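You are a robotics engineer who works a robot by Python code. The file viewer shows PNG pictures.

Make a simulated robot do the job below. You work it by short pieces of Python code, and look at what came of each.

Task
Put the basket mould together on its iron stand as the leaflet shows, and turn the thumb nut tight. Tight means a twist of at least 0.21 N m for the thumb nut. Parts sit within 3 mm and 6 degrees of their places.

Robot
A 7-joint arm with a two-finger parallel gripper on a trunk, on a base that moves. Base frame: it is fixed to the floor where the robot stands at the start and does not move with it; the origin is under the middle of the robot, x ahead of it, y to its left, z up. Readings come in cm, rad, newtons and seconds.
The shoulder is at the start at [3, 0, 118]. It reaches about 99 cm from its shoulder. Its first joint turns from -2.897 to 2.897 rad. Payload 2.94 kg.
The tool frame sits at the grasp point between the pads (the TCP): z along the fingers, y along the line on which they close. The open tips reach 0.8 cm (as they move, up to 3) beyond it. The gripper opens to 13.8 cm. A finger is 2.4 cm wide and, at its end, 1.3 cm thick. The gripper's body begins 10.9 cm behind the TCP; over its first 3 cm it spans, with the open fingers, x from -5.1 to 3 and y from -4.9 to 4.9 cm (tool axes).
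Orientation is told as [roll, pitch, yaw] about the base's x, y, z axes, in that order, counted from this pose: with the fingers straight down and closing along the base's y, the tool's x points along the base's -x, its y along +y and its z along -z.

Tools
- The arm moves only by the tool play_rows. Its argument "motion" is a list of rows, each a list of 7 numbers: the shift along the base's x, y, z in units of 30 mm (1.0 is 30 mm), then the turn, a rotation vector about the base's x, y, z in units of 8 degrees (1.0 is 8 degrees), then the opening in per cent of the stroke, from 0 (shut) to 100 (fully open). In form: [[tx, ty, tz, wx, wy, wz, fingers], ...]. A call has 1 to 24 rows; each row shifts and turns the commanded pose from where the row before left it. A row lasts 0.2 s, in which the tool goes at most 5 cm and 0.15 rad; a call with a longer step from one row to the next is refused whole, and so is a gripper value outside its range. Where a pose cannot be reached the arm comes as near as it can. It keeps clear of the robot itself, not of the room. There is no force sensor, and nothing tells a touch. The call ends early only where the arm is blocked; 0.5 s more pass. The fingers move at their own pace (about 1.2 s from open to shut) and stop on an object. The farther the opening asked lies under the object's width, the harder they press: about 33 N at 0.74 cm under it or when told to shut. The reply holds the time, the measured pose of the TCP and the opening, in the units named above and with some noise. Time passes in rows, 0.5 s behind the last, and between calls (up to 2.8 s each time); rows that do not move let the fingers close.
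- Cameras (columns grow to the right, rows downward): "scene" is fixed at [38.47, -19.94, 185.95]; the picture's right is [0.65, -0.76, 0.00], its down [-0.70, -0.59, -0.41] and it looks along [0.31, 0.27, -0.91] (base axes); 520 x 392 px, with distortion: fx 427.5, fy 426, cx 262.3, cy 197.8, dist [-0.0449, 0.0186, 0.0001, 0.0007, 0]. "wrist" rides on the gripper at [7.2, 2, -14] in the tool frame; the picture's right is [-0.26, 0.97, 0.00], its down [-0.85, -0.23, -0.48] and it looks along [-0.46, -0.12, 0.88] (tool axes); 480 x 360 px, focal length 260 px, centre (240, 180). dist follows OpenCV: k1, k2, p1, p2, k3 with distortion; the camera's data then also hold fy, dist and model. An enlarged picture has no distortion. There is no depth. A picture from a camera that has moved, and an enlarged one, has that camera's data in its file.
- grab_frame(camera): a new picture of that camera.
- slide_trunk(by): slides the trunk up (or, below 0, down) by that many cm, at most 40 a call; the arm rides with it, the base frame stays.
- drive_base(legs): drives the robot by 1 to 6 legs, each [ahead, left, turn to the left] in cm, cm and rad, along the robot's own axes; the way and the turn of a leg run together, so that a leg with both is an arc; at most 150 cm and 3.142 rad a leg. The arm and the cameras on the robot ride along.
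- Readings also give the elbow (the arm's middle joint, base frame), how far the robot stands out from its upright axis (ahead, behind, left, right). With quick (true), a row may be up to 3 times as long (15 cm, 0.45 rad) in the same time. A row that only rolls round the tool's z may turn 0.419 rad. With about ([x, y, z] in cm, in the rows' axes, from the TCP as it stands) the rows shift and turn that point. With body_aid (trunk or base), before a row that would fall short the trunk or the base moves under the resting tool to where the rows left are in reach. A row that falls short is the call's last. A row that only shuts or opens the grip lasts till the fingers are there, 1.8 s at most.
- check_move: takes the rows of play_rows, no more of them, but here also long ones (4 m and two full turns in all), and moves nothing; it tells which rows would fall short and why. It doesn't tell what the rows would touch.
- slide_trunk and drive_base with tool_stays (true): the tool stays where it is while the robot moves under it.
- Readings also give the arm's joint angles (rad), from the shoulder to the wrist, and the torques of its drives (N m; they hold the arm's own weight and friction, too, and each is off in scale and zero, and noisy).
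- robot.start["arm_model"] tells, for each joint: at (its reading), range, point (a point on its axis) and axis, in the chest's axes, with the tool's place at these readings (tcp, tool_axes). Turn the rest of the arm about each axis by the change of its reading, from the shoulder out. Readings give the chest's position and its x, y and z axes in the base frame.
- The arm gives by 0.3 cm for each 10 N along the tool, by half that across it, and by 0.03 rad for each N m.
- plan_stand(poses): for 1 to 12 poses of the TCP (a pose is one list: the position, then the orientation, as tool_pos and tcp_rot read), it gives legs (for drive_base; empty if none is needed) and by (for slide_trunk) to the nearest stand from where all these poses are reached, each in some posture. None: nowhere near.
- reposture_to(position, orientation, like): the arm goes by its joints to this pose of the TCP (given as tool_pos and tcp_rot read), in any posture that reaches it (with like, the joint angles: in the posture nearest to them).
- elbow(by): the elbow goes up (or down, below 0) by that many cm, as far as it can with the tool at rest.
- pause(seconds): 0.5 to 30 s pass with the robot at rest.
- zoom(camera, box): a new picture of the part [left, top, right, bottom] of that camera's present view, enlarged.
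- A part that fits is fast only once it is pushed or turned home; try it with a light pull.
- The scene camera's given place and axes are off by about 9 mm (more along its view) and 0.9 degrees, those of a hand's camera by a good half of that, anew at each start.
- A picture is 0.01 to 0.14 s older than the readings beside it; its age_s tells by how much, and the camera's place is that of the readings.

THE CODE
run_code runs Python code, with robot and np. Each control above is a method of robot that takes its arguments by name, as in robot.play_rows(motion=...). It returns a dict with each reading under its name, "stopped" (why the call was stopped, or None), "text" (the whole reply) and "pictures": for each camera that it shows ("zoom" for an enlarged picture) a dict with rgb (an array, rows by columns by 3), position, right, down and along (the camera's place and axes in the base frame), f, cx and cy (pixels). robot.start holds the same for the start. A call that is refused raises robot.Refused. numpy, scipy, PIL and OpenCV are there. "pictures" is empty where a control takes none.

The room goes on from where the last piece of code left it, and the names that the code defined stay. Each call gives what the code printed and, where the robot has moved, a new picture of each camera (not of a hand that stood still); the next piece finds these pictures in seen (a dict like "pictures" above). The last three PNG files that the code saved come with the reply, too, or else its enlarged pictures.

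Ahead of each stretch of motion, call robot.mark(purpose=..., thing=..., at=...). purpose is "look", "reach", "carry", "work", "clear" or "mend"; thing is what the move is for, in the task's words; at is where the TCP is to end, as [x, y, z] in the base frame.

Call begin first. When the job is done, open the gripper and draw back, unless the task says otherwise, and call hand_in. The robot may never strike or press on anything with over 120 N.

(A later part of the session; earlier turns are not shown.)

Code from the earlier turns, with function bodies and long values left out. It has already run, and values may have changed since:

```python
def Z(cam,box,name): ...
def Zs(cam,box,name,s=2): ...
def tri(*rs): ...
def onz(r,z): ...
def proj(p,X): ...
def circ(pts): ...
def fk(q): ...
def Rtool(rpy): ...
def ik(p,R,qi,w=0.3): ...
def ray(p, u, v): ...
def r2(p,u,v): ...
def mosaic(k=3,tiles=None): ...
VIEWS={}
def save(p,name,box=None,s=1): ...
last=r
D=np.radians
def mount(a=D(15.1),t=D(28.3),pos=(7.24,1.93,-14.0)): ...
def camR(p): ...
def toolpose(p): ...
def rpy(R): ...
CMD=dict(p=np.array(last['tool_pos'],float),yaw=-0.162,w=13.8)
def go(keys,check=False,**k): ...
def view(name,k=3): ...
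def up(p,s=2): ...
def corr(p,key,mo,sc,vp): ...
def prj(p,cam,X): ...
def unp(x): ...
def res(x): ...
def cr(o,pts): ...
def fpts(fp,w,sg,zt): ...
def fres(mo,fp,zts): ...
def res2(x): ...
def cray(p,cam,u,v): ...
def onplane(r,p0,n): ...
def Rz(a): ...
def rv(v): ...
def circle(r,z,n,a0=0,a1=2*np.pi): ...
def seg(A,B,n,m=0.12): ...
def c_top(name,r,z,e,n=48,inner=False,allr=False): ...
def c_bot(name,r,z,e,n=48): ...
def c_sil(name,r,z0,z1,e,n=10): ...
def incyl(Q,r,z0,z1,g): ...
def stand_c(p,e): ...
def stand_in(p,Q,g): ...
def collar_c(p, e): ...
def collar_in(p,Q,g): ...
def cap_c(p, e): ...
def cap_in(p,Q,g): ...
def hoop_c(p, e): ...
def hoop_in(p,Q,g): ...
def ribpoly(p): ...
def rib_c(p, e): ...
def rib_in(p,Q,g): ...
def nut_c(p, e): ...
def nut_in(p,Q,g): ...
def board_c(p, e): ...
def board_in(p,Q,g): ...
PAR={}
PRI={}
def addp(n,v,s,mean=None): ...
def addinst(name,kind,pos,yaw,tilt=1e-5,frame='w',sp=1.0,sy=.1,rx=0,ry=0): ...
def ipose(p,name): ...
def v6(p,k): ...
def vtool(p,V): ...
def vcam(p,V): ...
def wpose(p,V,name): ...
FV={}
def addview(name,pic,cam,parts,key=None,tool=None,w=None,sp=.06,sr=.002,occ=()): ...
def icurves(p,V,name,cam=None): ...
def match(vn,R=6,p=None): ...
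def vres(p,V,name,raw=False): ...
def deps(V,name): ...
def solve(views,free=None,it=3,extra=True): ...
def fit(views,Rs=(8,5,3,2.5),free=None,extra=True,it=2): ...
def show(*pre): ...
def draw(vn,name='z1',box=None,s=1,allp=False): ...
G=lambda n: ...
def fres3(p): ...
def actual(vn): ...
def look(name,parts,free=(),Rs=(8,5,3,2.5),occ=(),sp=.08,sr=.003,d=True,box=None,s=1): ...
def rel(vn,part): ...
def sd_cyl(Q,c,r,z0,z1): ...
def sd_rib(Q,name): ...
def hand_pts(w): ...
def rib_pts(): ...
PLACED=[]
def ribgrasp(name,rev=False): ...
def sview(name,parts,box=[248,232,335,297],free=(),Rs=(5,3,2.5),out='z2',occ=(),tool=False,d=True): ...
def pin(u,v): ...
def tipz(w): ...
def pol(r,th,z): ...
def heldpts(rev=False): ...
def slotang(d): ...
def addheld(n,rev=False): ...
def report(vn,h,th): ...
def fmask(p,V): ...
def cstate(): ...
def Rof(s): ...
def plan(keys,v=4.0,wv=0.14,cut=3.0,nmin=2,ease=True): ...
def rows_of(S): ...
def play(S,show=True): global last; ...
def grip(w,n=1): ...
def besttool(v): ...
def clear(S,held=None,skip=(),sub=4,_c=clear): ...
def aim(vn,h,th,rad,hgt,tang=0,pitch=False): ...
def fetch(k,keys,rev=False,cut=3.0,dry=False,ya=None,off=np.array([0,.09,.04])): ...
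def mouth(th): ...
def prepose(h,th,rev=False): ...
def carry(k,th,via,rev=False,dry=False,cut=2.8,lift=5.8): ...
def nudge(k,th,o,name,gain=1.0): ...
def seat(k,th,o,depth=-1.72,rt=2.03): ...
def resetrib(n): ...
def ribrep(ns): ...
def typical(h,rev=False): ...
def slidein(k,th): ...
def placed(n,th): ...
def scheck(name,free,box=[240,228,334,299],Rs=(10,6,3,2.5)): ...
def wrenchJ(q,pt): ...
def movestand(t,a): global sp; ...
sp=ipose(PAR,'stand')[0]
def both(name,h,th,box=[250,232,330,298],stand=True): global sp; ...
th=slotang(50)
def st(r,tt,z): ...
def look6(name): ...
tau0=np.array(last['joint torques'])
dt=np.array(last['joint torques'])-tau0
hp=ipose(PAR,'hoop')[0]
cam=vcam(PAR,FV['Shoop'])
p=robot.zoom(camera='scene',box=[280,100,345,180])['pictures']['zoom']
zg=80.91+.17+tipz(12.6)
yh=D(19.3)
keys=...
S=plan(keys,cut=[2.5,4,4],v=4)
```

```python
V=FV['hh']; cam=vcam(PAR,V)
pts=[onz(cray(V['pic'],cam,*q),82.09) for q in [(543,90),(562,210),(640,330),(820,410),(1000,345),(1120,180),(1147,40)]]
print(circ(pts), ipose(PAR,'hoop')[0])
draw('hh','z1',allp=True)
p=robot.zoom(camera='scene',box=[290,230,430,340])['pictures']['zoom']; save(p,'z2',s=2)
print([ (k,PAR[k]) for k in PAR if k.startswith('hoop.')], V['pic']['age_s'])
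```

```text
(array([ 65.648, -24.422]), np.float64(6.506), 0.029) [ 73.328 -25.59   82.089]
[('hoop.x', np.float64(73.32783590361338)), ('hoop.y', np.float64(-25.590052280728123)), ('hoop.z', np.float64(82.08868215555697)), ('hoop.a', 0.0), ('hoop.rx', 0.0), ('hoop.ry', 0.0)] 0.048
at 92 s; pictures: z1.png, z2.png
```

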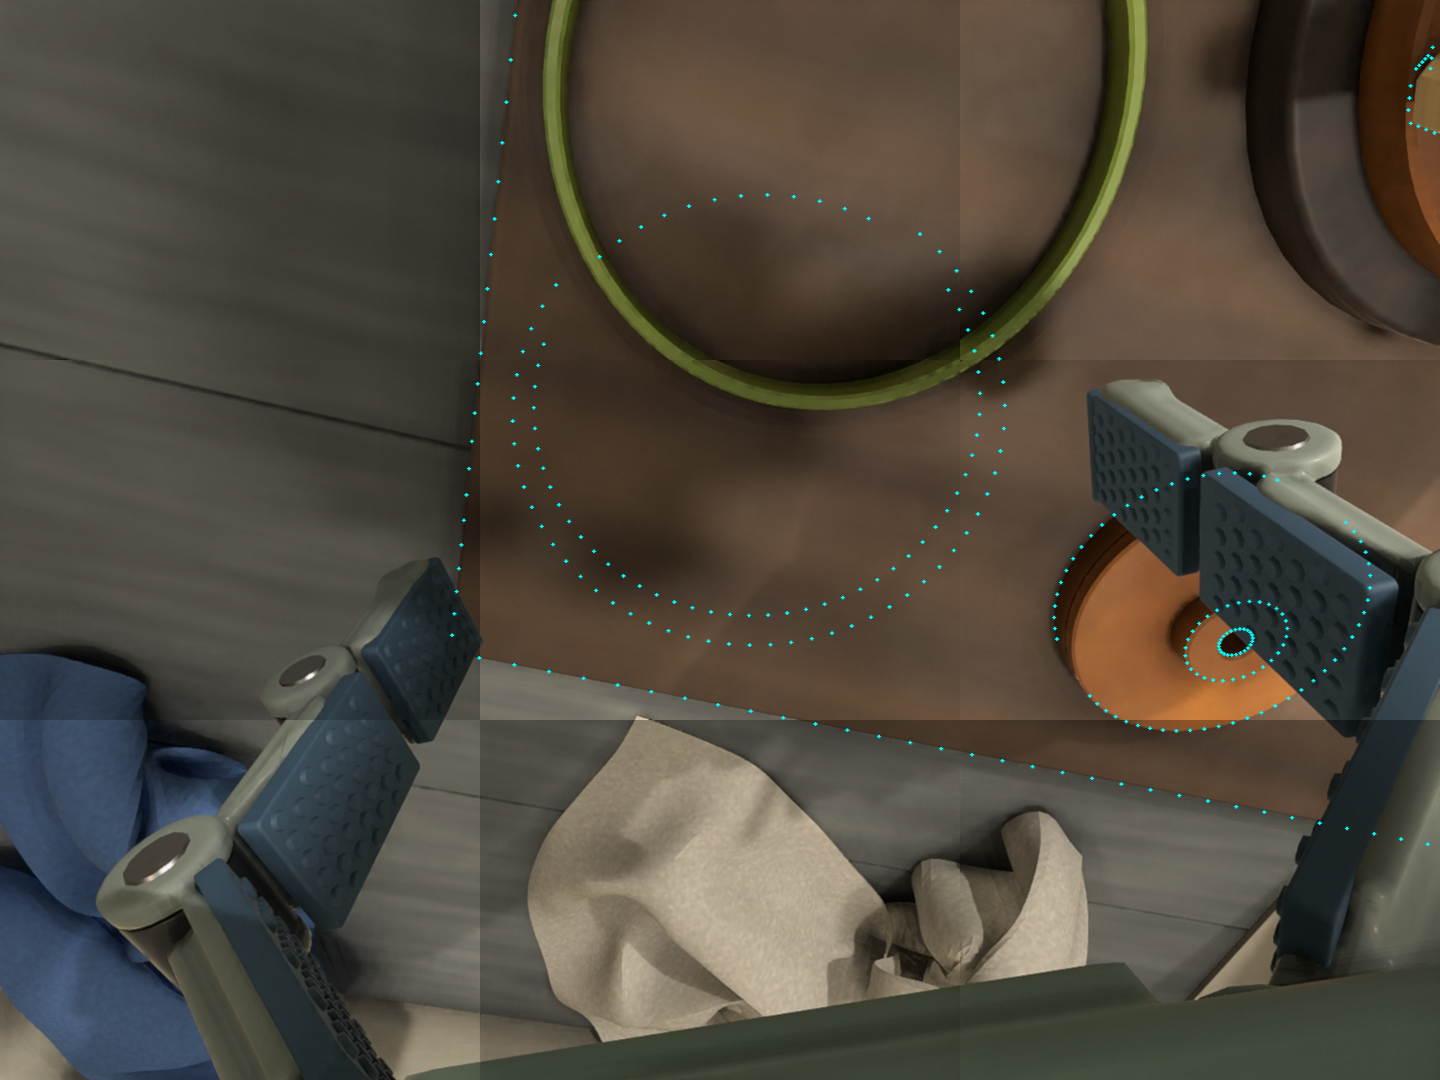

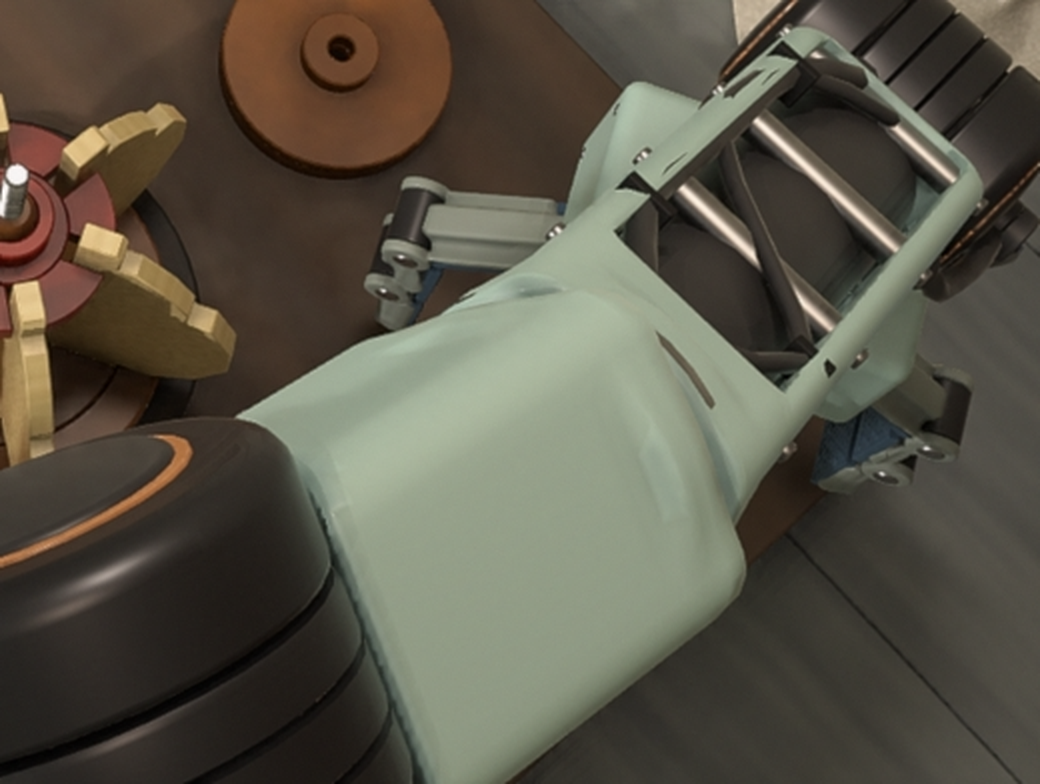

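```python
addinst('hoop2','hoop',[65.65,-24.42,82.09],0,sy=1e-5); PRI['hoop2.z']=(82.09,.02)
FV['hh']['parts']=['stand','hoop2','cap','board']+PLACED
fit(['hh'],Rs=(6,3,2.5),free=['hoop2.','Thh.'],extra=False); show('hoop2.'); hp=ipose(PAR,'hoop2')[0]; yh=D(79.3)
keys=[(np.array([70,-25.8,88.5]),D(58),13.8),(np.r_[hp[:2]-[.05,0],87],yh,13.8)]
S=plan(keys,cut=3,v=3); print(clear(S),robot.check_move(motion=rows_of(S))['text'])
robot.mark(purpose='reach',thing='hoop',at=[float(hp[0]),float(hp[1]),float(zg)])
if min(c[0] for c in clear(S))>1.5:
    play(S); look('hh2',['stand','hoop2','cap','board']+PLACED,['hoop2'],Rs=(8,4,2.5))
```

```text
hh {'hoop2': (72, 0.41), 'cap': (31, 0.29), 'board': (33, 0.34), 's2': (8, 0.72)}
hoop2. x=65.688(0.02) y=-24.472(0.02) z=82.090(0.02)
[(3.6, 's2'), (3.2, 's2'), (2.8, 's2'), (2.7, 's2'), (3.0, 's2'), (4.1, 's2'), (5.5, 's2'), (5.4, 'board'), (5.2, 'board')] every row is in reach
t 94.1 rows 9 cmd [ 65.638 -24.472  87.   ] 79.3 [0. 0.] | read [65.63, -24.58, 87.14] [-0.005, -0.001, 1.387] w 13.83 
   q [0.805, 0.894, 0.642, 1.773, -0.763, 0.737, -1.302] tau [0.49, -11.47, 3.79, -7.08, 0.03, 0.03, -0.01] trunk [-40.0, 5.4]
hh2 {'stand': (31, 0.43), 'hoop2': (92, 0.33), 'cap': (103, 0.59), 'board': (17, 0.24), 's1': (13, 0.54), 's2': (22, 0.27), 's3': (6, 1.42)}
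hoop2. x=65.681(0.01) y=-24.505(0.01) z=82.088(0.01)
tool [ 65.641 -24.637  87.033] [-0.255 -0.147 79.555] minus cmd [ 0.003 -0.165  0.033] 0.26
at 94 s; pictures: scene, wrist, z1.png
```

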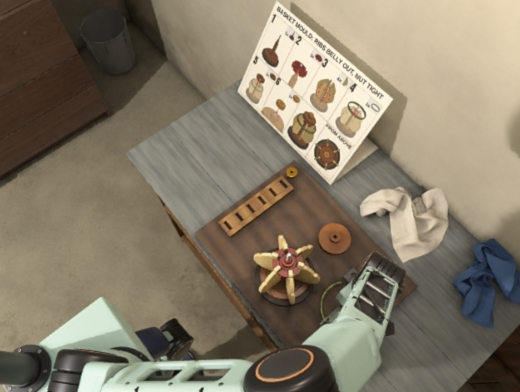

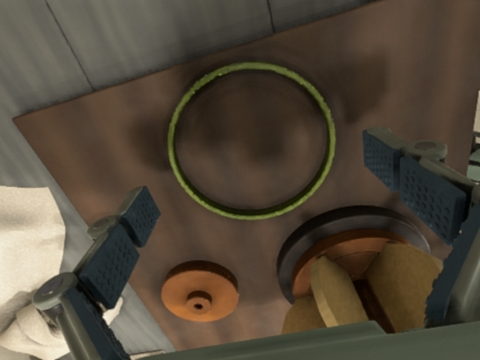

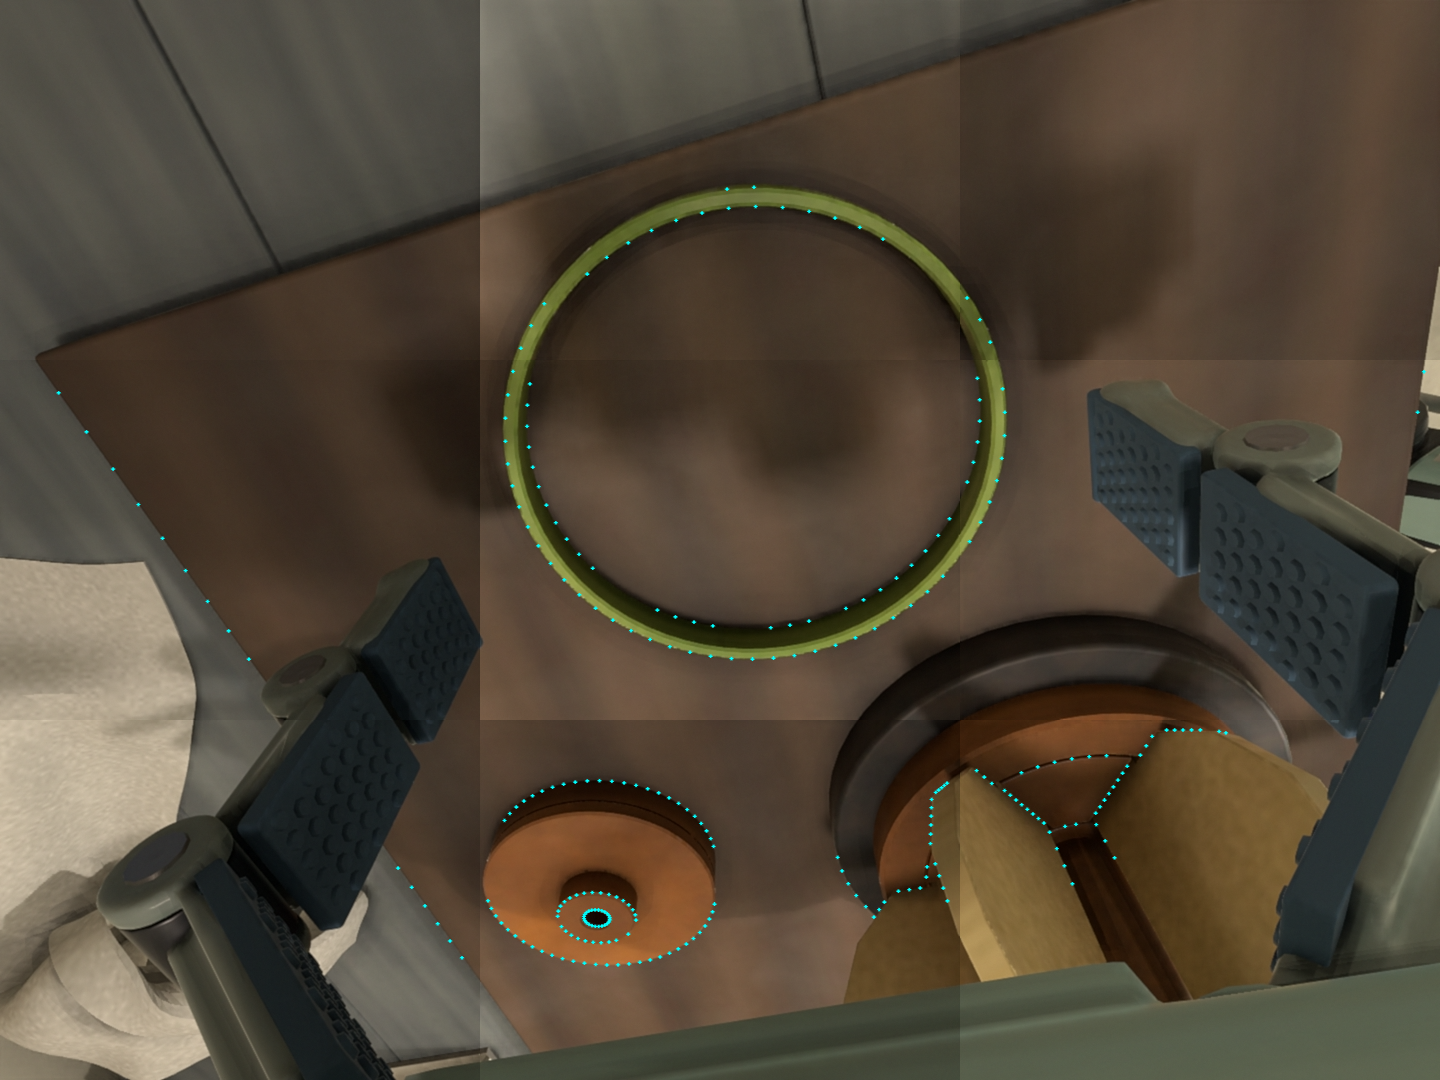

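```python
p=robot.zoom(camera='scene',box=[305,270,392,335])['pictures']['zoom']; save(p,'z2',s=2); Sh=p
hp=ipose(PAR,'hoop2')[0]; t,_=actual('hh2'); d=hp-t
tg=CMD['p']+[d[0],d[1],zg-t[2]]; print(tg)
go([(tg+[0,0,2],CMD['yaw'],13.8),(tg,CMD['yaw'],13.8)],v=2,cut=.5); grip(12.3)
v=view('hg'); save(v,'z1')
```

```text
[ 65.678 -24.34   82.545]
t 95.4 rows 4 cmd [ 65.678 -24.34   82.545] 79.3 [0. 0.] | read [65.72, -24.33, 82.7] [-0.003, 0.0, 1.382] w 13.83 
   q [0.757, 0.977, 0.576, 1.749, -0.812, 0.667, -1.264] tau [0.02, -11.57, 3.59, -5.69, -0.01, -0.07, 0.0] trunk [-40.0, 5.4]
t 96.1 rows 1 cmd [ 65.678 -24.34   82.545] 79.3 [0. 0.] | read [65.72, -24.34, 82.69] [-0.003, 0.0, 1.382] w 13.0 
   q [0.757, 0.976, 0.576, 1.751, -0.812, 0.665, -1.264] tau [0.8, -11.96, 3.77, -5.5, 0.03, -0.08, -0.01] trunk [-40.0, 5.4]
at 96 s; pictures: scene, wrist, z2.png, z1.png
```

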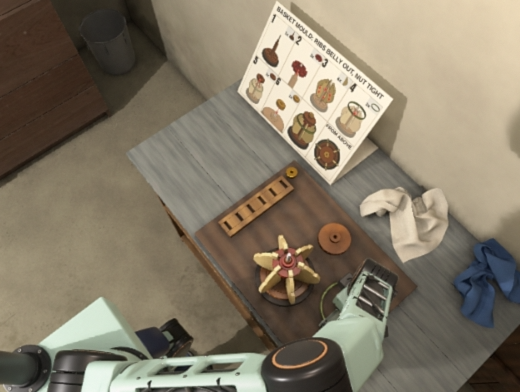

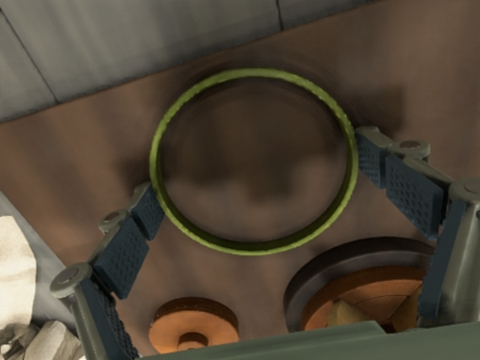

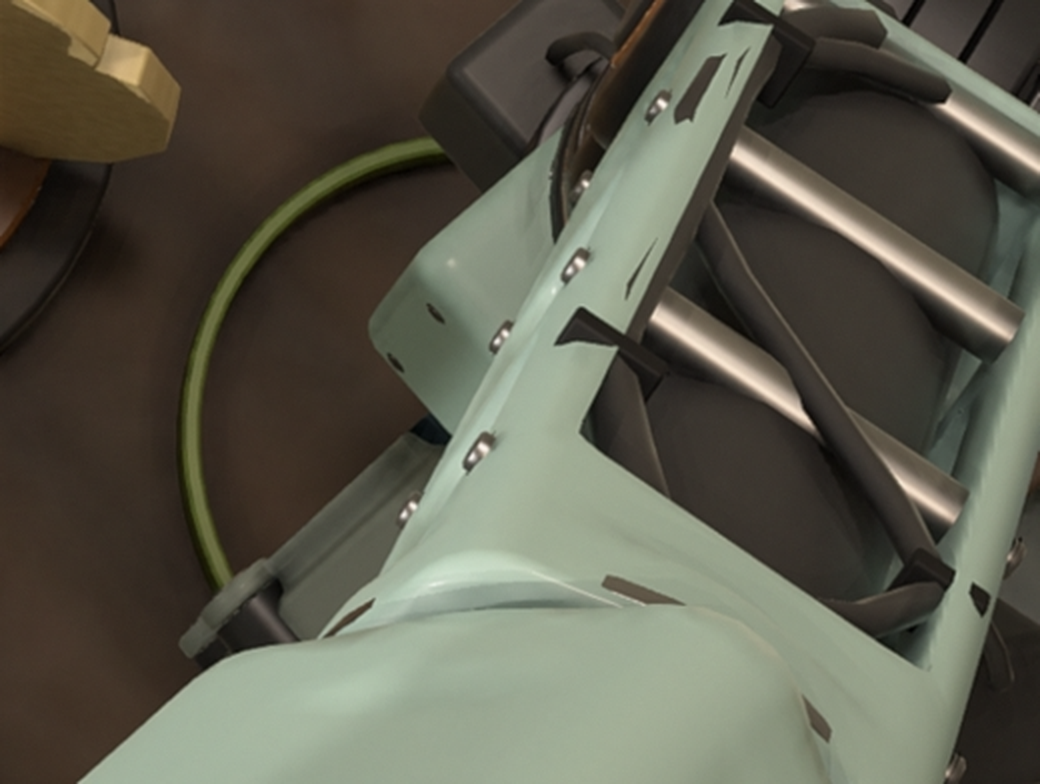

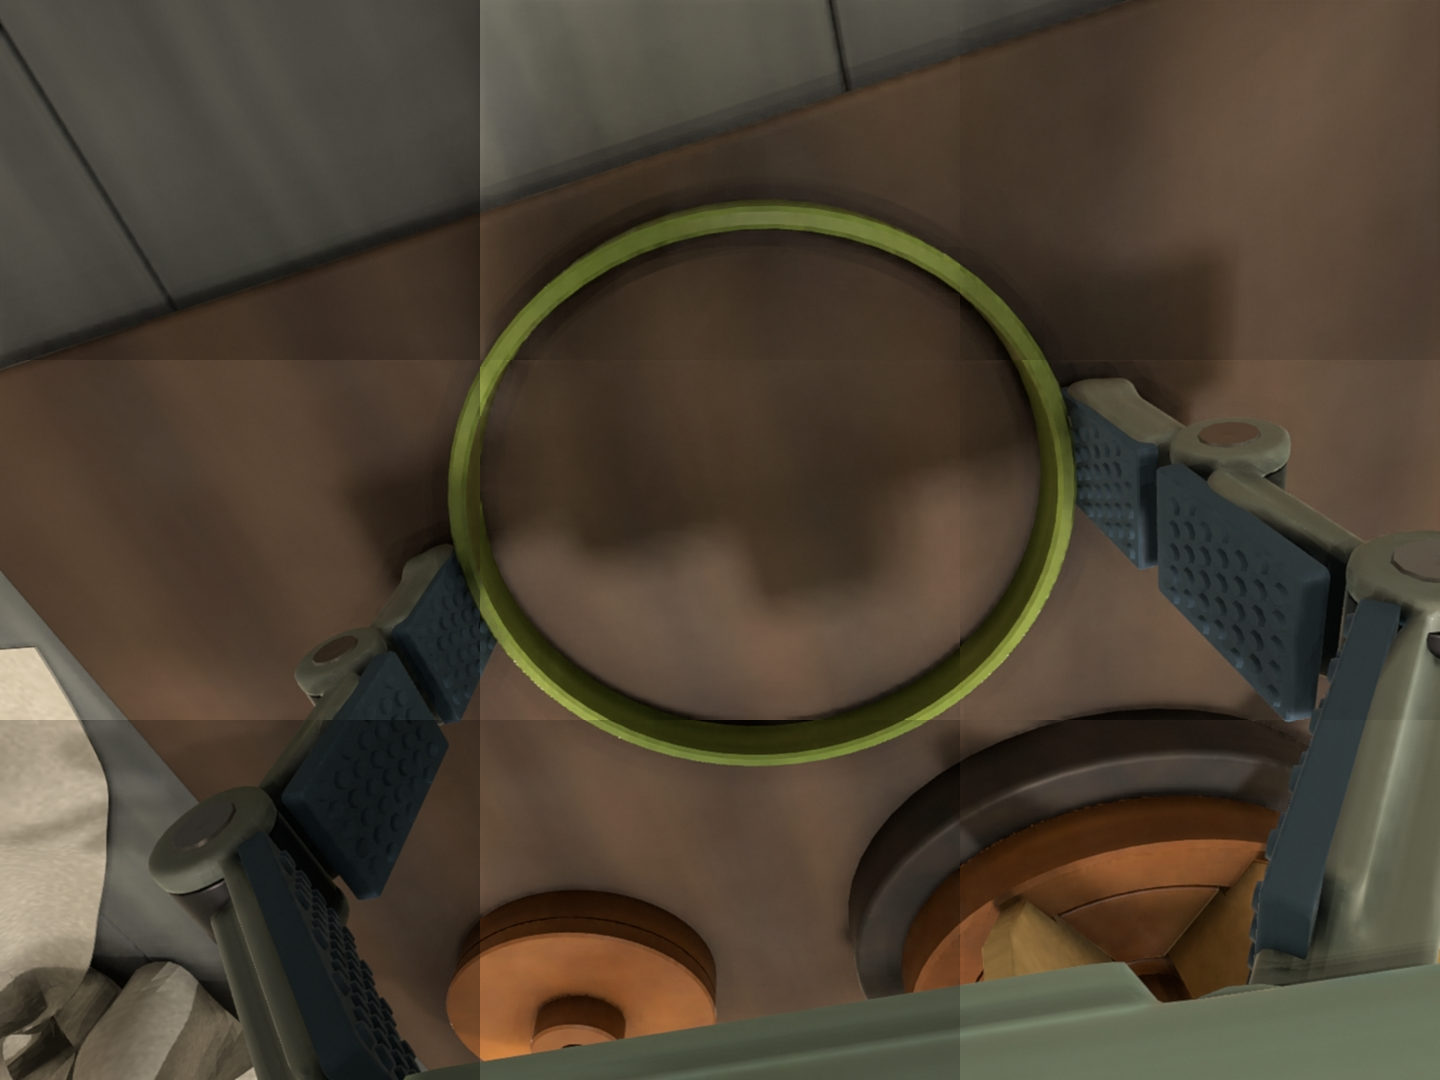

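```python
addinst('hhoop','hoop',[0,0,82.09-82.58],0,tilt=D(2),frame='t',sp=.3,sy=1e-5)
addview('hg',VIEWS['hg'],'wrist',['stand','hhoop','cap','board']+PLACED,tool=besttool(VIEWS['hg']),sp=.08,sr=.003)
fit(['hg'],Rs=(6,3,2.5),free=['Thg.','hhoop.'],extra=False); show('hhoop.'); print(actual('hg'))
yp=slotang(50); hz=PAR['hhoop.z']; off=Rz(yp)@[PAR['hhoop.x'],PAR['hhoop.y'],0]
a=np.linspace(0,2*np.pi,72,endpoint=False); HP=np.vstack([np.c_[r*np.cos(a),r*np.sin(a),0*a+z] for r in (6.18,6.5) for z in (hz,hz-1.17)])
c0=sp-off-[.03,-.05,0]
keys=[(np.r_[CMD['p'][:2],103.5],D(72),12.3),(np.r_[c0[:2],104],yp,12.3),(np.r_[c0[:2],96.0],yp,12.3)]
S=plan(keys,cut=[5,2.5],v=3.5); print(clear(S,HP),robot.check_move(motion=rows_of(S))['text'])
```

```text
hg {'hhoop': (89, 0.82), 'cap': (21, 0.25), 'board': (6, 0.27)}
hhoop. x=0.006(0.01) y=0.009(0.01) z=-0.330(0.02) rx=0.619(0.23) ry=1.748(0.24)
(array([ 65.672, -24.482,  82.558]), array([-0.262,  0.062, 79.237]))
[(0.4, 'board'), (2.2, 's2'), (2.1, 's2'), (2.3, 's2'), (3.6, 's2'), (5.5, 's2'), (5.4, 's2'), (4.0, 'post'), (2.3, 'post'), (2.3, 'post'), (3.8, 'post'), (2.7, 's2'), (1.5, 's2'), (0.7, 's2')] every row is in reach
at 96 s; pictures: scene, wrist
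```

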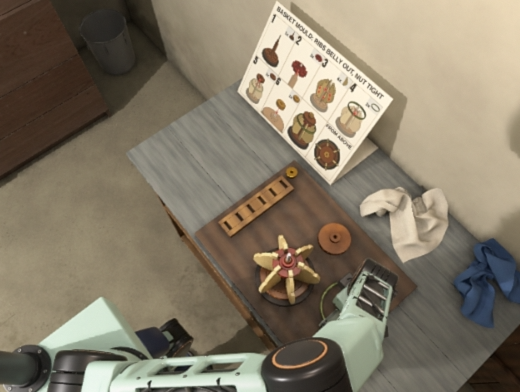

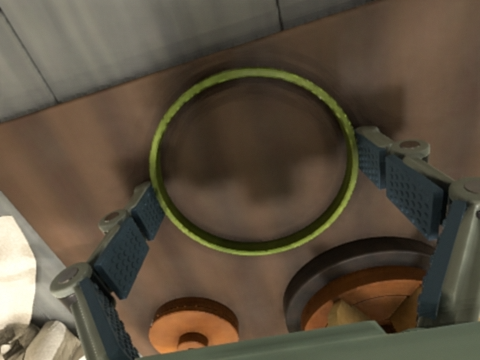

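```python
robot.mark(purpose='carry',thing='hoop',at=[float(c0[0]),float(c0[1]),93.7])
play(S)
PAR['hhoop.rx']=PAR['hhoop.ry']=0; PAR['hhoop.z']=-.47; PRI['hhoop.z']=(-.47,.04); PRI['hhoop.rx']=PRI['hhoop.ry']=(0,D(.3))
look('hp',['stand','scollar','hhoop','cap','board']+PLACED,['hhoop'],Rs=(8,4,2.5)); print(rel('hp','hhoop'))
```

```text
t 99.4 rows 14 cmd [62.009 -8.015 96.   ] 50.28 [0. 0.] | read [62.11, -8.11, 96.1] [0.006, 0.003, 0.879] w 13.0 
   q [0.604, 0.527, 0.709, 2.08, -0.517, 0.719, -0.602] tau [0.23, -7.99, 2.74, -7.9, 0.01, -0.1, -0.02] trunk [-40.0, 5.4]
hp {'stand': (82, 0.64), 'scollar': (97, 0.82), 'hhoop': (83, 0.7), 'cap': (23, 0.59), 'board': (68, 0.58), 's1': (55, 0.35), 's2': (46, 0.57), 's3': (36, 0.47), 's4': (49, 0.39), 's5': (49, 0.44), 's6': (19, 0.43)}
hhoop. x=-0.020(0.01) y=0.035(0.01) z=-0.426(0.02) rx=0.112(0.19) ry=-0.259(0.19)
tool [62.055 -8.095 95.975] [ 0.129 -0.089 50.302] minus cmd [ 0.047 -0.08  -0.025] 0.03
(array([-0.02 , -0.032, 11.487]), array([ 0.242, -0.349, 50.301]))
at 99 s; pictures: scene, wrist, z1.png
```

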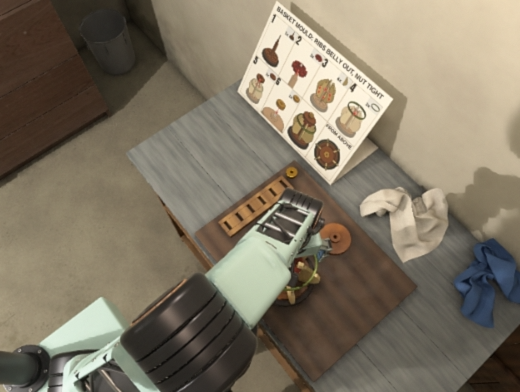

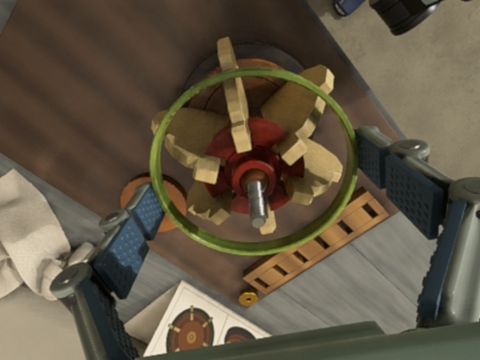

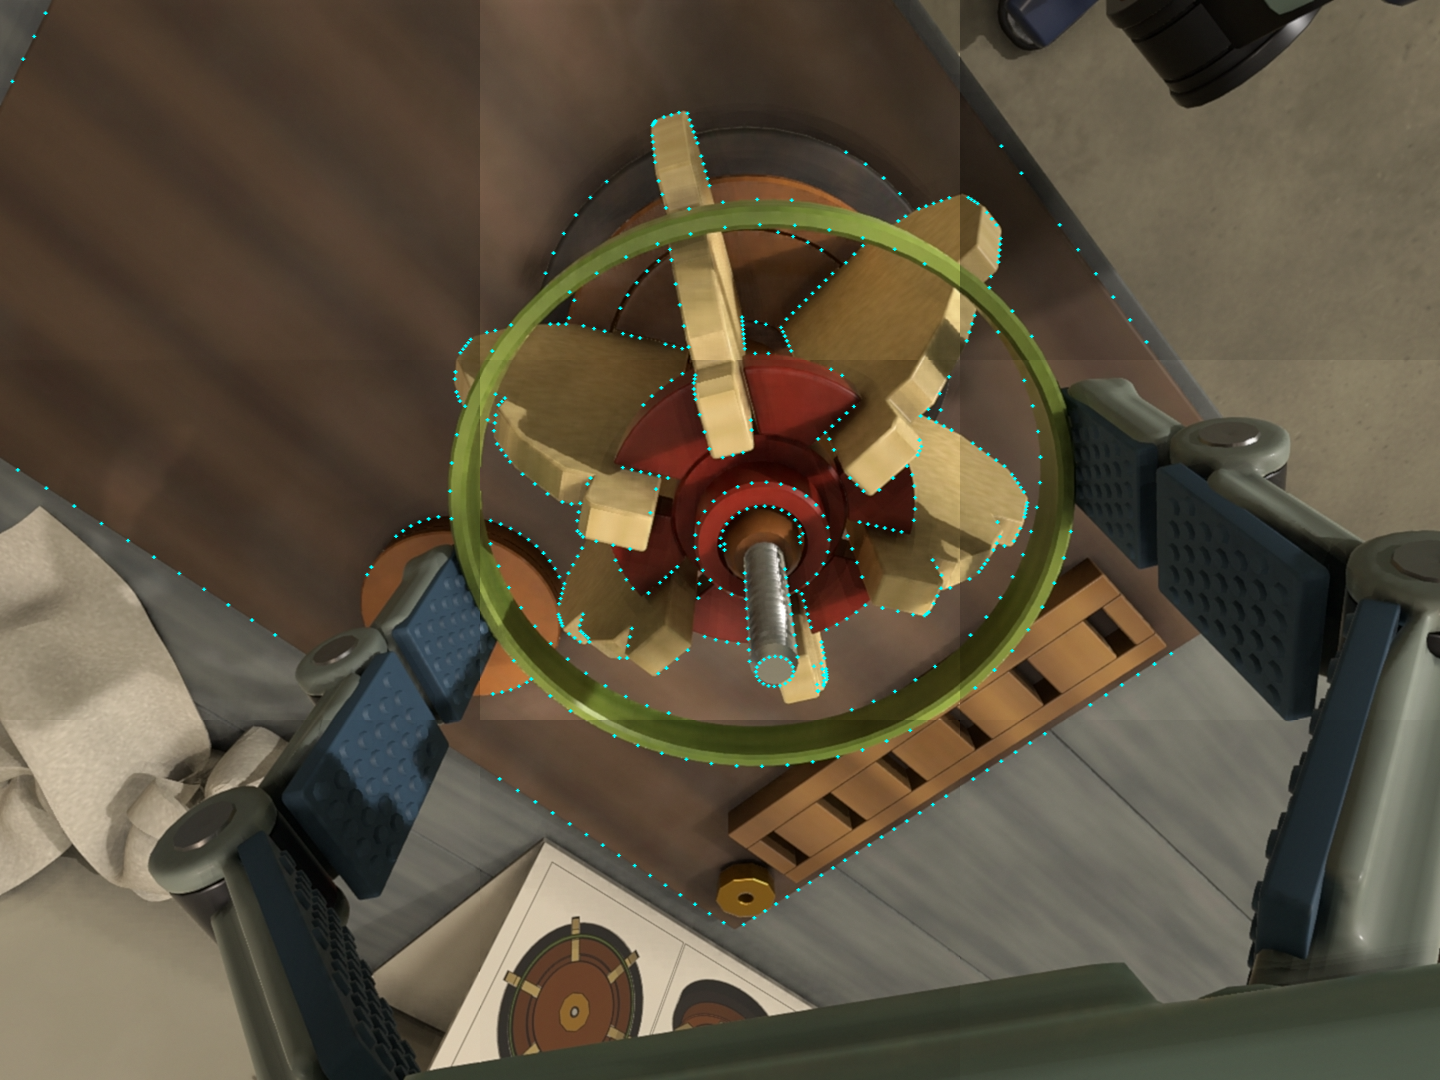

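```python
s0=cstate(); s0[:2]+=[.02,.03]; tau0=np.array(last['joint torques'])
def dn(z): s=s0.copy(); s[2]-=z; return s
play([dn(.4),dn(.9),dn(1.3),dn(1.6),dn(1.85)]); dt=np.array(last['joint torques'])-tau0; print(dt)
if dt[3]<2.5 and dt[1]<2.5:
    play([dn(2.15),dn(2.4),dn(2.52)]); print(np.array(last['joint torques'])-tau0)
PRI['hhoop.z']=(-.45,.1); PRI['hhoop.rx']=PRI['hhoop.ry']=(0,D(1))
look('hq',['stand','scollar','hhoop','cap','board']+PLACED,['hhoop']+PLACED,Rs=(12,8,4,2.5),sp=.2,box=(380,50,1140,820),s=1.6); print(rel('hq','hhoop')); ribrep(PLACED)
```

```text
t 100.7 rows 5 cmd [62.029 -7.985 94.15 ] 50.28 [0. 0.] | read [61.99, -8.04, 94.1] [0.006, 0.003, 0.879] w 13.0 
   q [0.571, 0.565, 0.668, 2.089, -0.557, 0.677, -0.569] tau [0.34, -8.69, 2.67, -6.48, 0.02, -0.06, 0.0] trunk [-40.0, 5.4]
[ 0.11 -0.7  -0.07  1.42  0.01  0.04  0.02]
t 101.6 rows 3 cmd [62.029 -7.985 93.48 ] 50.28 [0. 0.] | read [62.16, -8.1, 93.8] [-0.005, -0.001, 0.88] w 13.0 
   q [0.557, 0.569, 0.654, 2.094, -0.574, 0.654, -0.553] tau [0.14, -7.47, 2.1, -4.99, 0.09, 0.04, -0.09] trunk [-40.0, 5.4]
[-0.09  0.52 -0.64  2.91  0.08  0.14 -0.07]
hq {'stand': (59, 0.59), 'scollar': (98, 0.74), 'hhoop': (66, 0.39), 'cap': (16, 0.54), 'board': (64, 1.06), 's1': (56, 0.16), 's2': (21, 0.38), 's3': (19, 0.74), 's4': (54, 0.35), 's5': (32, 0.4), 's6': (5, 0.11)}
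hhoop. x=-0.034(0.01) y=0.009(0.01) z=-0.389(0.02) rx=0.353(0.20) ry=-0.298(0.23)
s1. x=60.697(0.02) y=-9.717(0.02) z=96.528(0.05) a=229.444(0.10) rx=-0.504(0.07) ry=0.513(0.19)
s2. x=62.946(0.04) y=-10.472(0.02) z=96.542(0.06) a=289.235(0.56) rx=0.159(0.17) ry=3.582(0.15)
s3. x=64.425(0.05) y=-8.393(0.03) z=96.575(0.06) a=350.466(0.73) rx=0.265(0.46) ry=0.582(0.25)
s4. x=59.977(0.01) y=-7.836(0.01) z=96.645(0.03) a=169.813(0.18) rx=-0.479(0.10) ry=0.291(0.08)
s5. x=61.217(0.03) y=-6.159(0.04) z=96.586(0.05) a=109.391(0.48) rx=-0.331(0.21) ry=-0.172(0.12)
s6. x=63.661(0.06) y=-6.003(0.06) z=96.571(0.06) a=44.642(0.68) rx=0.349(0.50) ry=-0.179(2.49)
tool [62.072 -8.071 93.601] [-0.406 -0.395 50.248] minus cmd [ 0.044 -0.086  0.121] -0.03
(array([ 0.012, -0.036,  9.15 ]), array([-0.053, -0.693, 50.249]))
  s1 top [ 2.133  0.032 12.466] foot [ 2.006 -0.089 -1.533] yaw err -0.83 lean 0.51
  s2 top [ 2.583  0.016 12.48 ] foot [ 1.709  0.071 -1.492] yaw err -1.04 lean 3.58
  s3 top [ 2.413  0.07  12.514] foot [ 2.27   0.135 -1.485] yaw err 0.19 lean 0.58
  s4 top [ 2.066  0.132 12.583] foot [ 1.994  0.015 -1.416] yaw err -0.46 lean 0.29
  s5 top [ 2.062  0.11  12.524] foot [ 2.103  0.029 -1.476] yaw err -0.88 lean -0.17
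  s6 top [ 2.617  0.061 12.509] foot [ 2.669  0.142 -1.491] yaw err -5.63 lean -0.18
at 102 s; pictures: scene, wrist, z1.png
```

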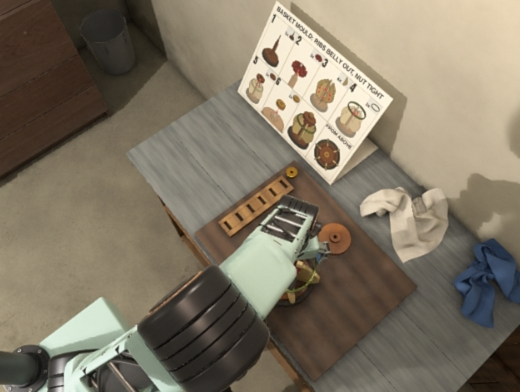

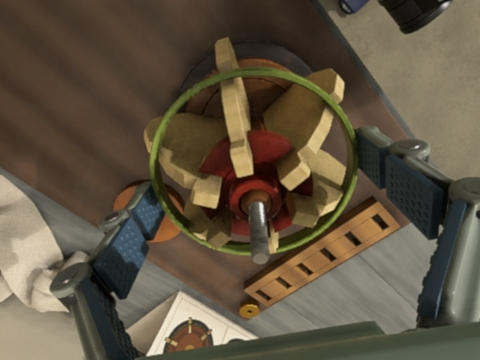

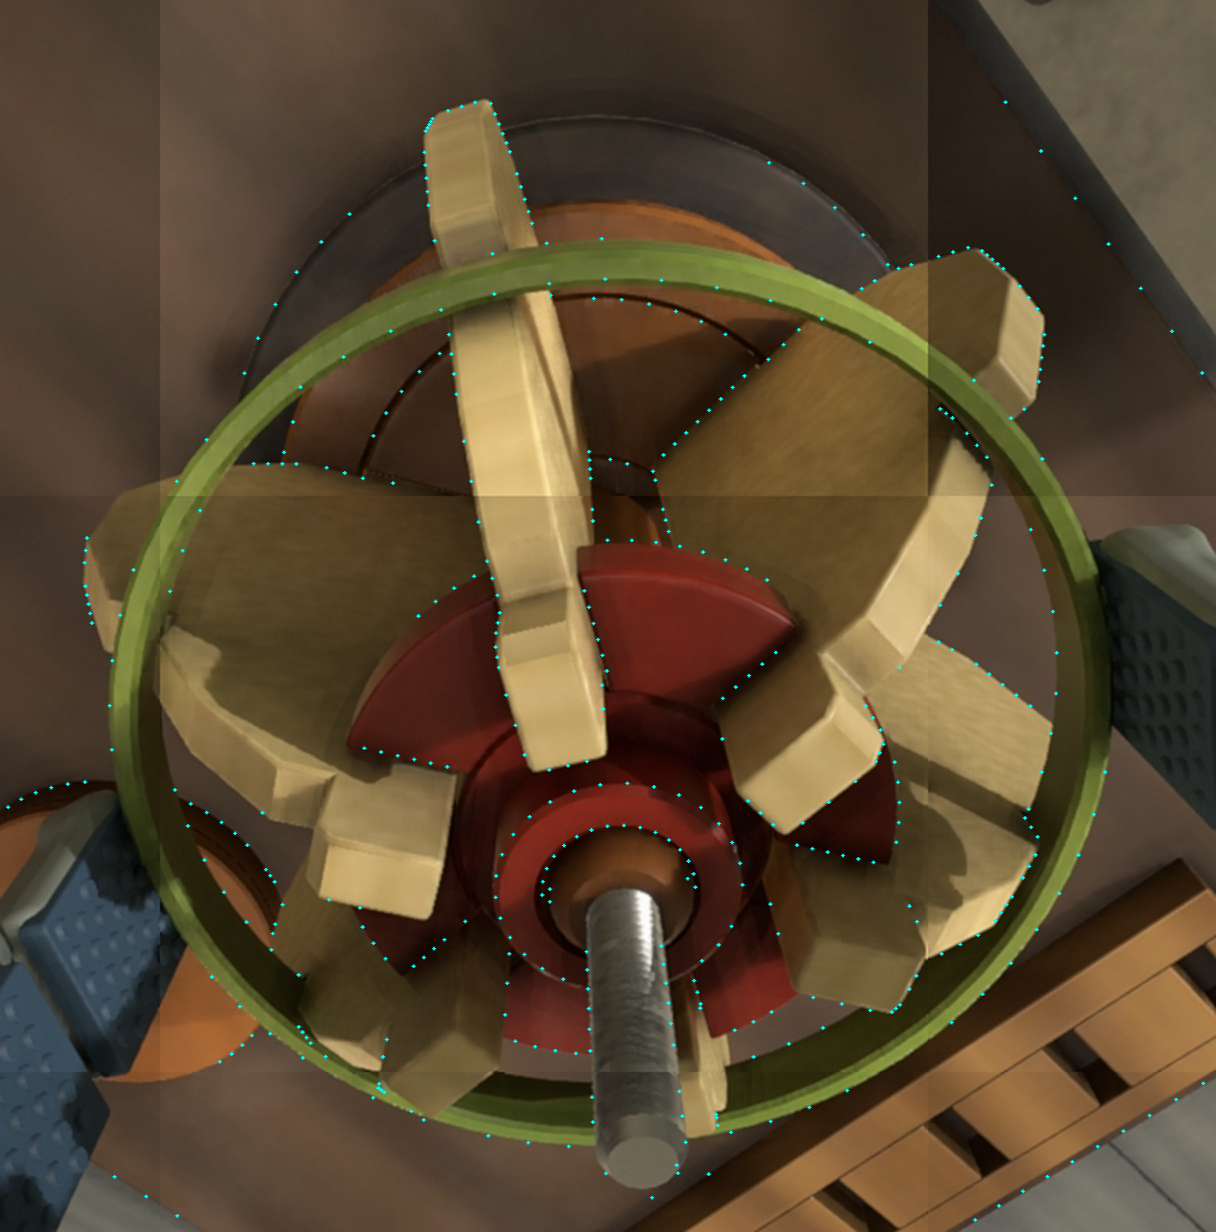

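```python
addinst('shoop','hoop',sp+[0,0,9.15],0,sp=.2,tilt=D(1),sy=1e-5)
robot.mark(purpose='clear',thing='hoop',at=[float(CMD['p'][0]),float(CMD['p'][1]),103])
grip(13.8)
kp=ipose(PAR,'cap')[0]; zg=80.91+.22+tipz(8.3); yk=D(15)
robot.mark(purpose='reach',thing='cap',at=[float(kp[0]),float(kp[1]),float(zg)])
keys=[(np.r_[CMD['p'][:2],104.3],CMD['yaw'],13.8),(np.r_[kp[:2]-[.05,-.1],103.5],D(22),10.4),(np.r_[kp[:2]-[.05,-.1],88.5],yk,10.0)]
S=plan(keys,cut=[3,5],v=4); print(clear(S),robot.check_move(motion=rows_of(S))['text'])
assert min(c[0] for c in clear(S)[2:])>1.2
play(S)
for n in PLACED: resetrib(n)
sview('Sc7',['stand','scollar','shoop']+PLACED,box=[243,230,335,305],free=['scollar'],d=False,Rs=(4,2.5))
fit(['Sc7'],Rs=(6,4,2.5,2.5),free=[n+'.' for n in PLACED]+['shoop.'],extra=False); draw('Sc7','z2',s=2); ribrep(PLACED); show('shoop.'); print(ipose(PAR,'shoop')[0]-sp)
look('kh',['stand','cap','board'],['cap'],Rs=(8,4,2.5),occ=PLACED+['shoop'])
```

```text
t 102.3 rows 1 cmd [62.029 -7.985 93.48 ] 50.28 [0. 0.] | read [62.04, -8.06, 93.53] [0.002, -0.001, 0.88] w 13.82 
   q [0.564, 0.576, 0.656, 2.094, -0.571, 0.654, -0.56] tau [1.08, -8.41, 2.83, -7.23, 0.12, 0.11, -0.15] trunk [-40.0, 5.4]
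[(2.0, 's3'), (2.5, 's3'), (3.8, 's2'), (4.5, 'post'), (3.5, 'post'), (4.1, 'post'), (5.6, 's6'), (7.0, 's3'), (6.4, 's3'), (5.3, 's3'), (4.2, 'cap'), (2.9, 'cap')] every row is in reach
t 105.2 rows 12 cmd [ 77.807 -11.483  88.5  ] 15.0 [0. 0.] | read [77.91, -11.46, 88.53] [0.004, 0.002, 0.268] w 10.04 
   q [0.342, 0.96, 0.497, 1.454, -0.534, 0.869, -0.105] tau [0.68, -13.21, 3.37, -8.17, 0.02, -0.1, 0.01] trunk [-40.0, 5.4]
Sc7 {'stand': (10, 1.64), 'scollar': (29, 0.91), 'shoop': (28, 0.83), 's1': (16, 1.25), 's2': (21, 1.48), 's3': (11, 1.39), 's4': (5, 1.5), 's5': (15, 1.28), 's6': (7, 0.64)}
scollar. x=61.874(0.03) y=-8.106(0.01) z=94.771(0.02) a=-8.147(0.26) rx=-0.013(0.10) ry=0.002(0.10)
Sc7 {'stand': (8, 1.61), 'scollar': (25, 0.9), 'shoop': (27, 0.73), 's1': (21, 0.68), 's2': (19, 0.64), 's3': (11, 0.67), 's4': (5, 0.82), 's5': (19, 1.06), 's6': (14, 0.29)}
  s1 top [ 1.685  0.161 12.503] foot [ 2.21  -0.003 -1.486] yaw err 0.11 lean -2.15
  s2 top [ 1.974  0.049 12.5  ] foot [ 1.819 -0.015 -1.499] yaw err -0.41 lean 0.63
  s3 top [ 2.225 -0.046 12.501] foot [ 1.746 -0.003 -1.491] yaw err -0.15 lean 1.96
  s4 top [ 1.97 -0.03 12.5 ] foot [ 2.049 -0.047 -1.499] yaw err -0.05 lean -0.32
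  s5 top [ 2.111 -0.176 12.501] foot [ 2.065 -0.077 -1.498] yaw err 1.82 lean 0.17
  s6 top [ 2.143 -0.156 12.5  ] foot [ 2.394 -0.178 -1.498] yaw err 1.35 lean -1.03
shoop. x=62.050(0.04) y=-8.058(0.03) z=93.216(0.16) rx=0.530(0.74) ry=-0.557(0.68)
[ 0.015 -0.002  9.155]
kh {'stand': (4, 0.23), 'cap': (107, 0.27), 'board': (25, 0.16)}
cap. x=77.804(0.03) y=-11.540(0.05) z=82.579(0.06)
tool [ 77.839 -11.585  88.511] [ 0.04  -0.001 15.289] minus cmd [ 0.031 -0.102  0.011] 0.29
at 105 s; pictures: scene, wrist, z2.png, z1.png
```

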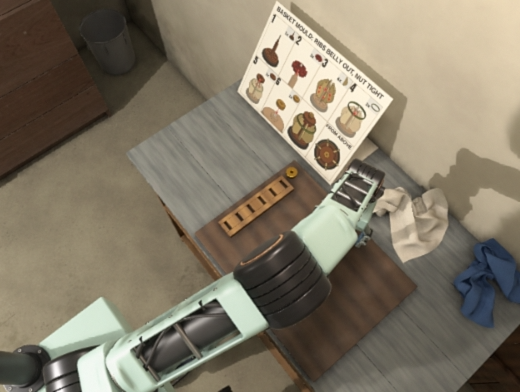

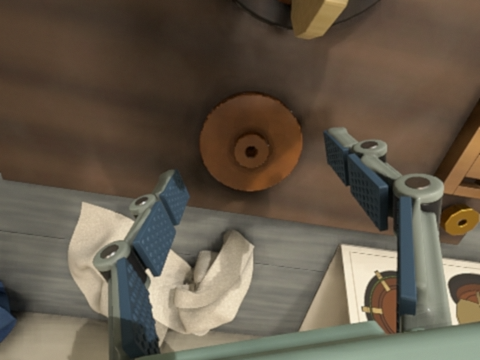

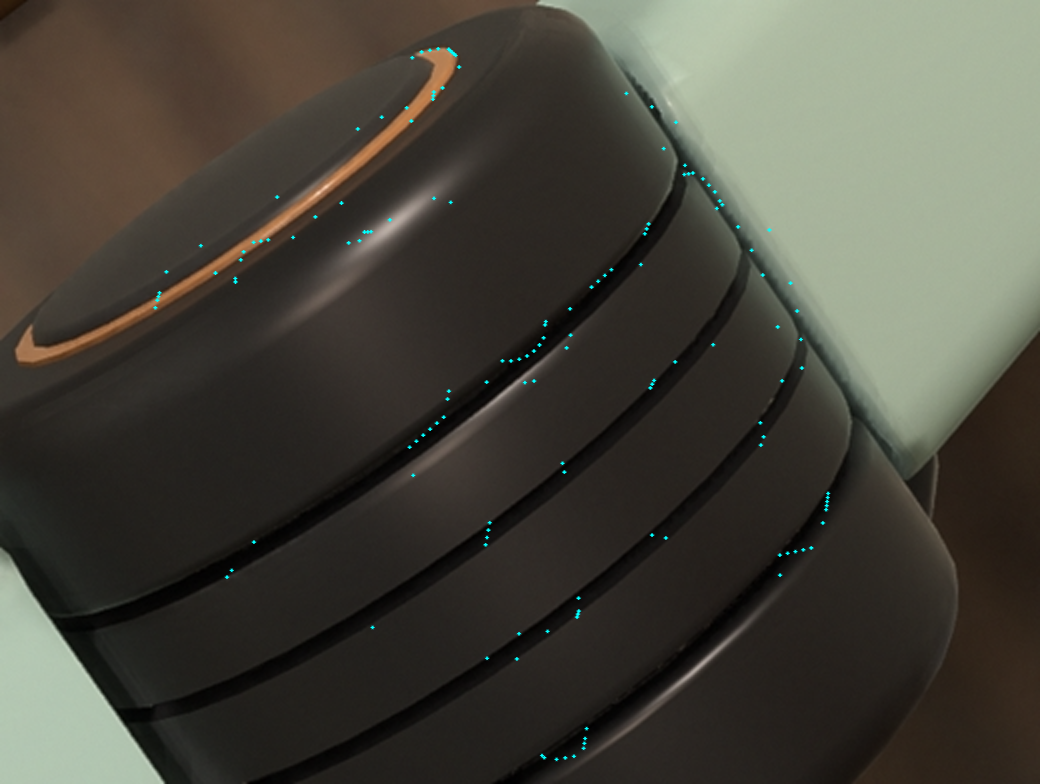

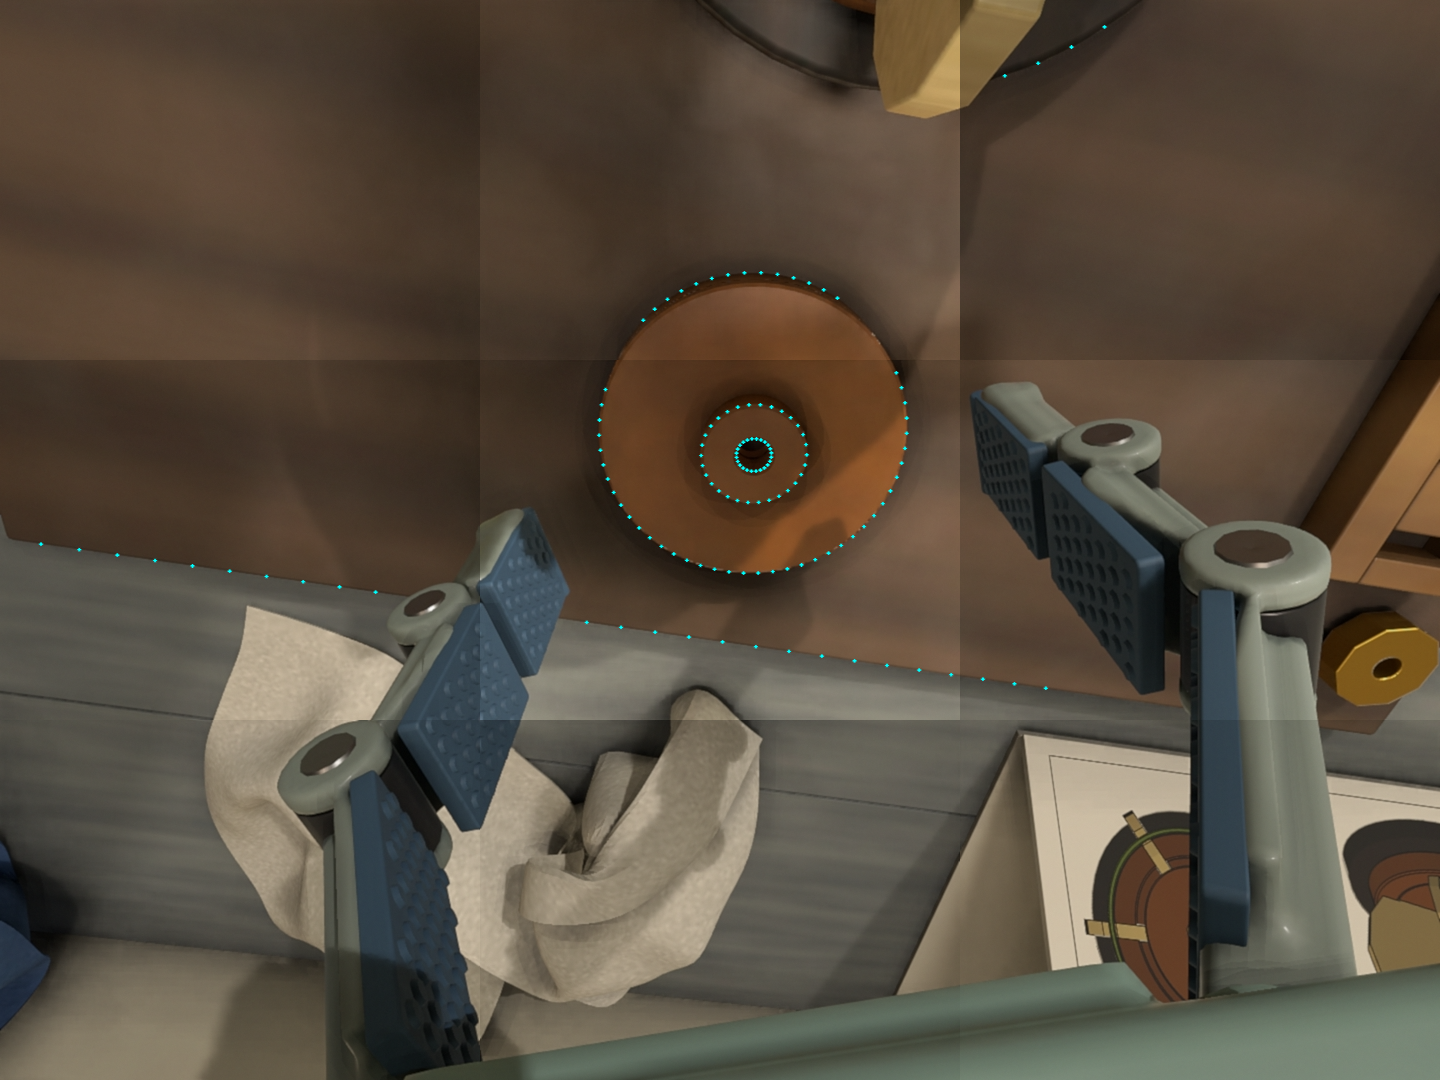

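```python
for n in PLACED: resetrib(n)
PAR['scollar.x'],PAR['scollar.y'],PAR['scollar.a']=sp[0],sp[1],PAR['stand.a']
for k_,v_ in zip(('x','y','z','rx','ry'),(sp[0],sp[1],sp[2]+9.15,0,0)): PAR['shoop.'+k_]=v_
t,_=actual('kh'); d=ipose(PAR,'cap')[0]-t; show('k_')
tg=CMD['p']+[d[0],d[1],zg-t[2]]; print(tg)
go([(tg,CMD['yaw'],9.8)],v=2.2); grip(7.4)
addinst('hcap','cap',[0,0,82.42-zg],0,tilt=D(.7),frame='t',sp=.2,sy=1e-5)
look('kg',['stand','hcap','board'],['hcap'],Rs=(8,4,2.5),occ=PLACED+['shoop'])
```

```text
k_ r=4.179(0.01) t=1.482(0.03) rh=0.460(0.01) zb=0.946(0.02) rb=1.383(0.01)
[ 77.773 -11.438  83.851]
t 106.3 rows 4 cmd [ 77.773 -11.438  83.851] 15.0 [0. 0.] | read [77.83, -11.51, 84.06] [0.003, 0.004, 0.262] w 9.83 
   q [0.318, 1.04, 0.457, 1.438, -0.557, 0.799, -0.086] tau [0.68, -14.07, 3.04, -7.54, -0.02, -0.1, 0.0] trunk [-40.0, 5.4]
t 107.1 rows 1 cmd [ 77.773 -11.438  83.851] 15.0 [0. 0.] | read [77.82, -11.52, 84.08] [0.003, 0.004, 0.262] w 8.39 
   q [0.318, 1.04, 0.456, 1.438, -0.557, 0.799, -0.086] tau [0.4, -12.94, 3.46, -8.02, 0.13, -0.01, -0.14] trunk [-40.0, 5.4]
kg {'hcap': (93, 0.3), 'board': (16, 0.1)}
hcap. x=0.063(0.01) y=0.020(0.01) z=-1.326(0.02) rx=-0.245(0.29) ry=0.093(0.23)
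tool [ 77.74  -11.487  83.898] [ 0.082  0.086 14.99 ] minus cmd [-0.032 -0.049  0.047] -0.01
at 107 s; pictures: scene, wrist, z1.png
```

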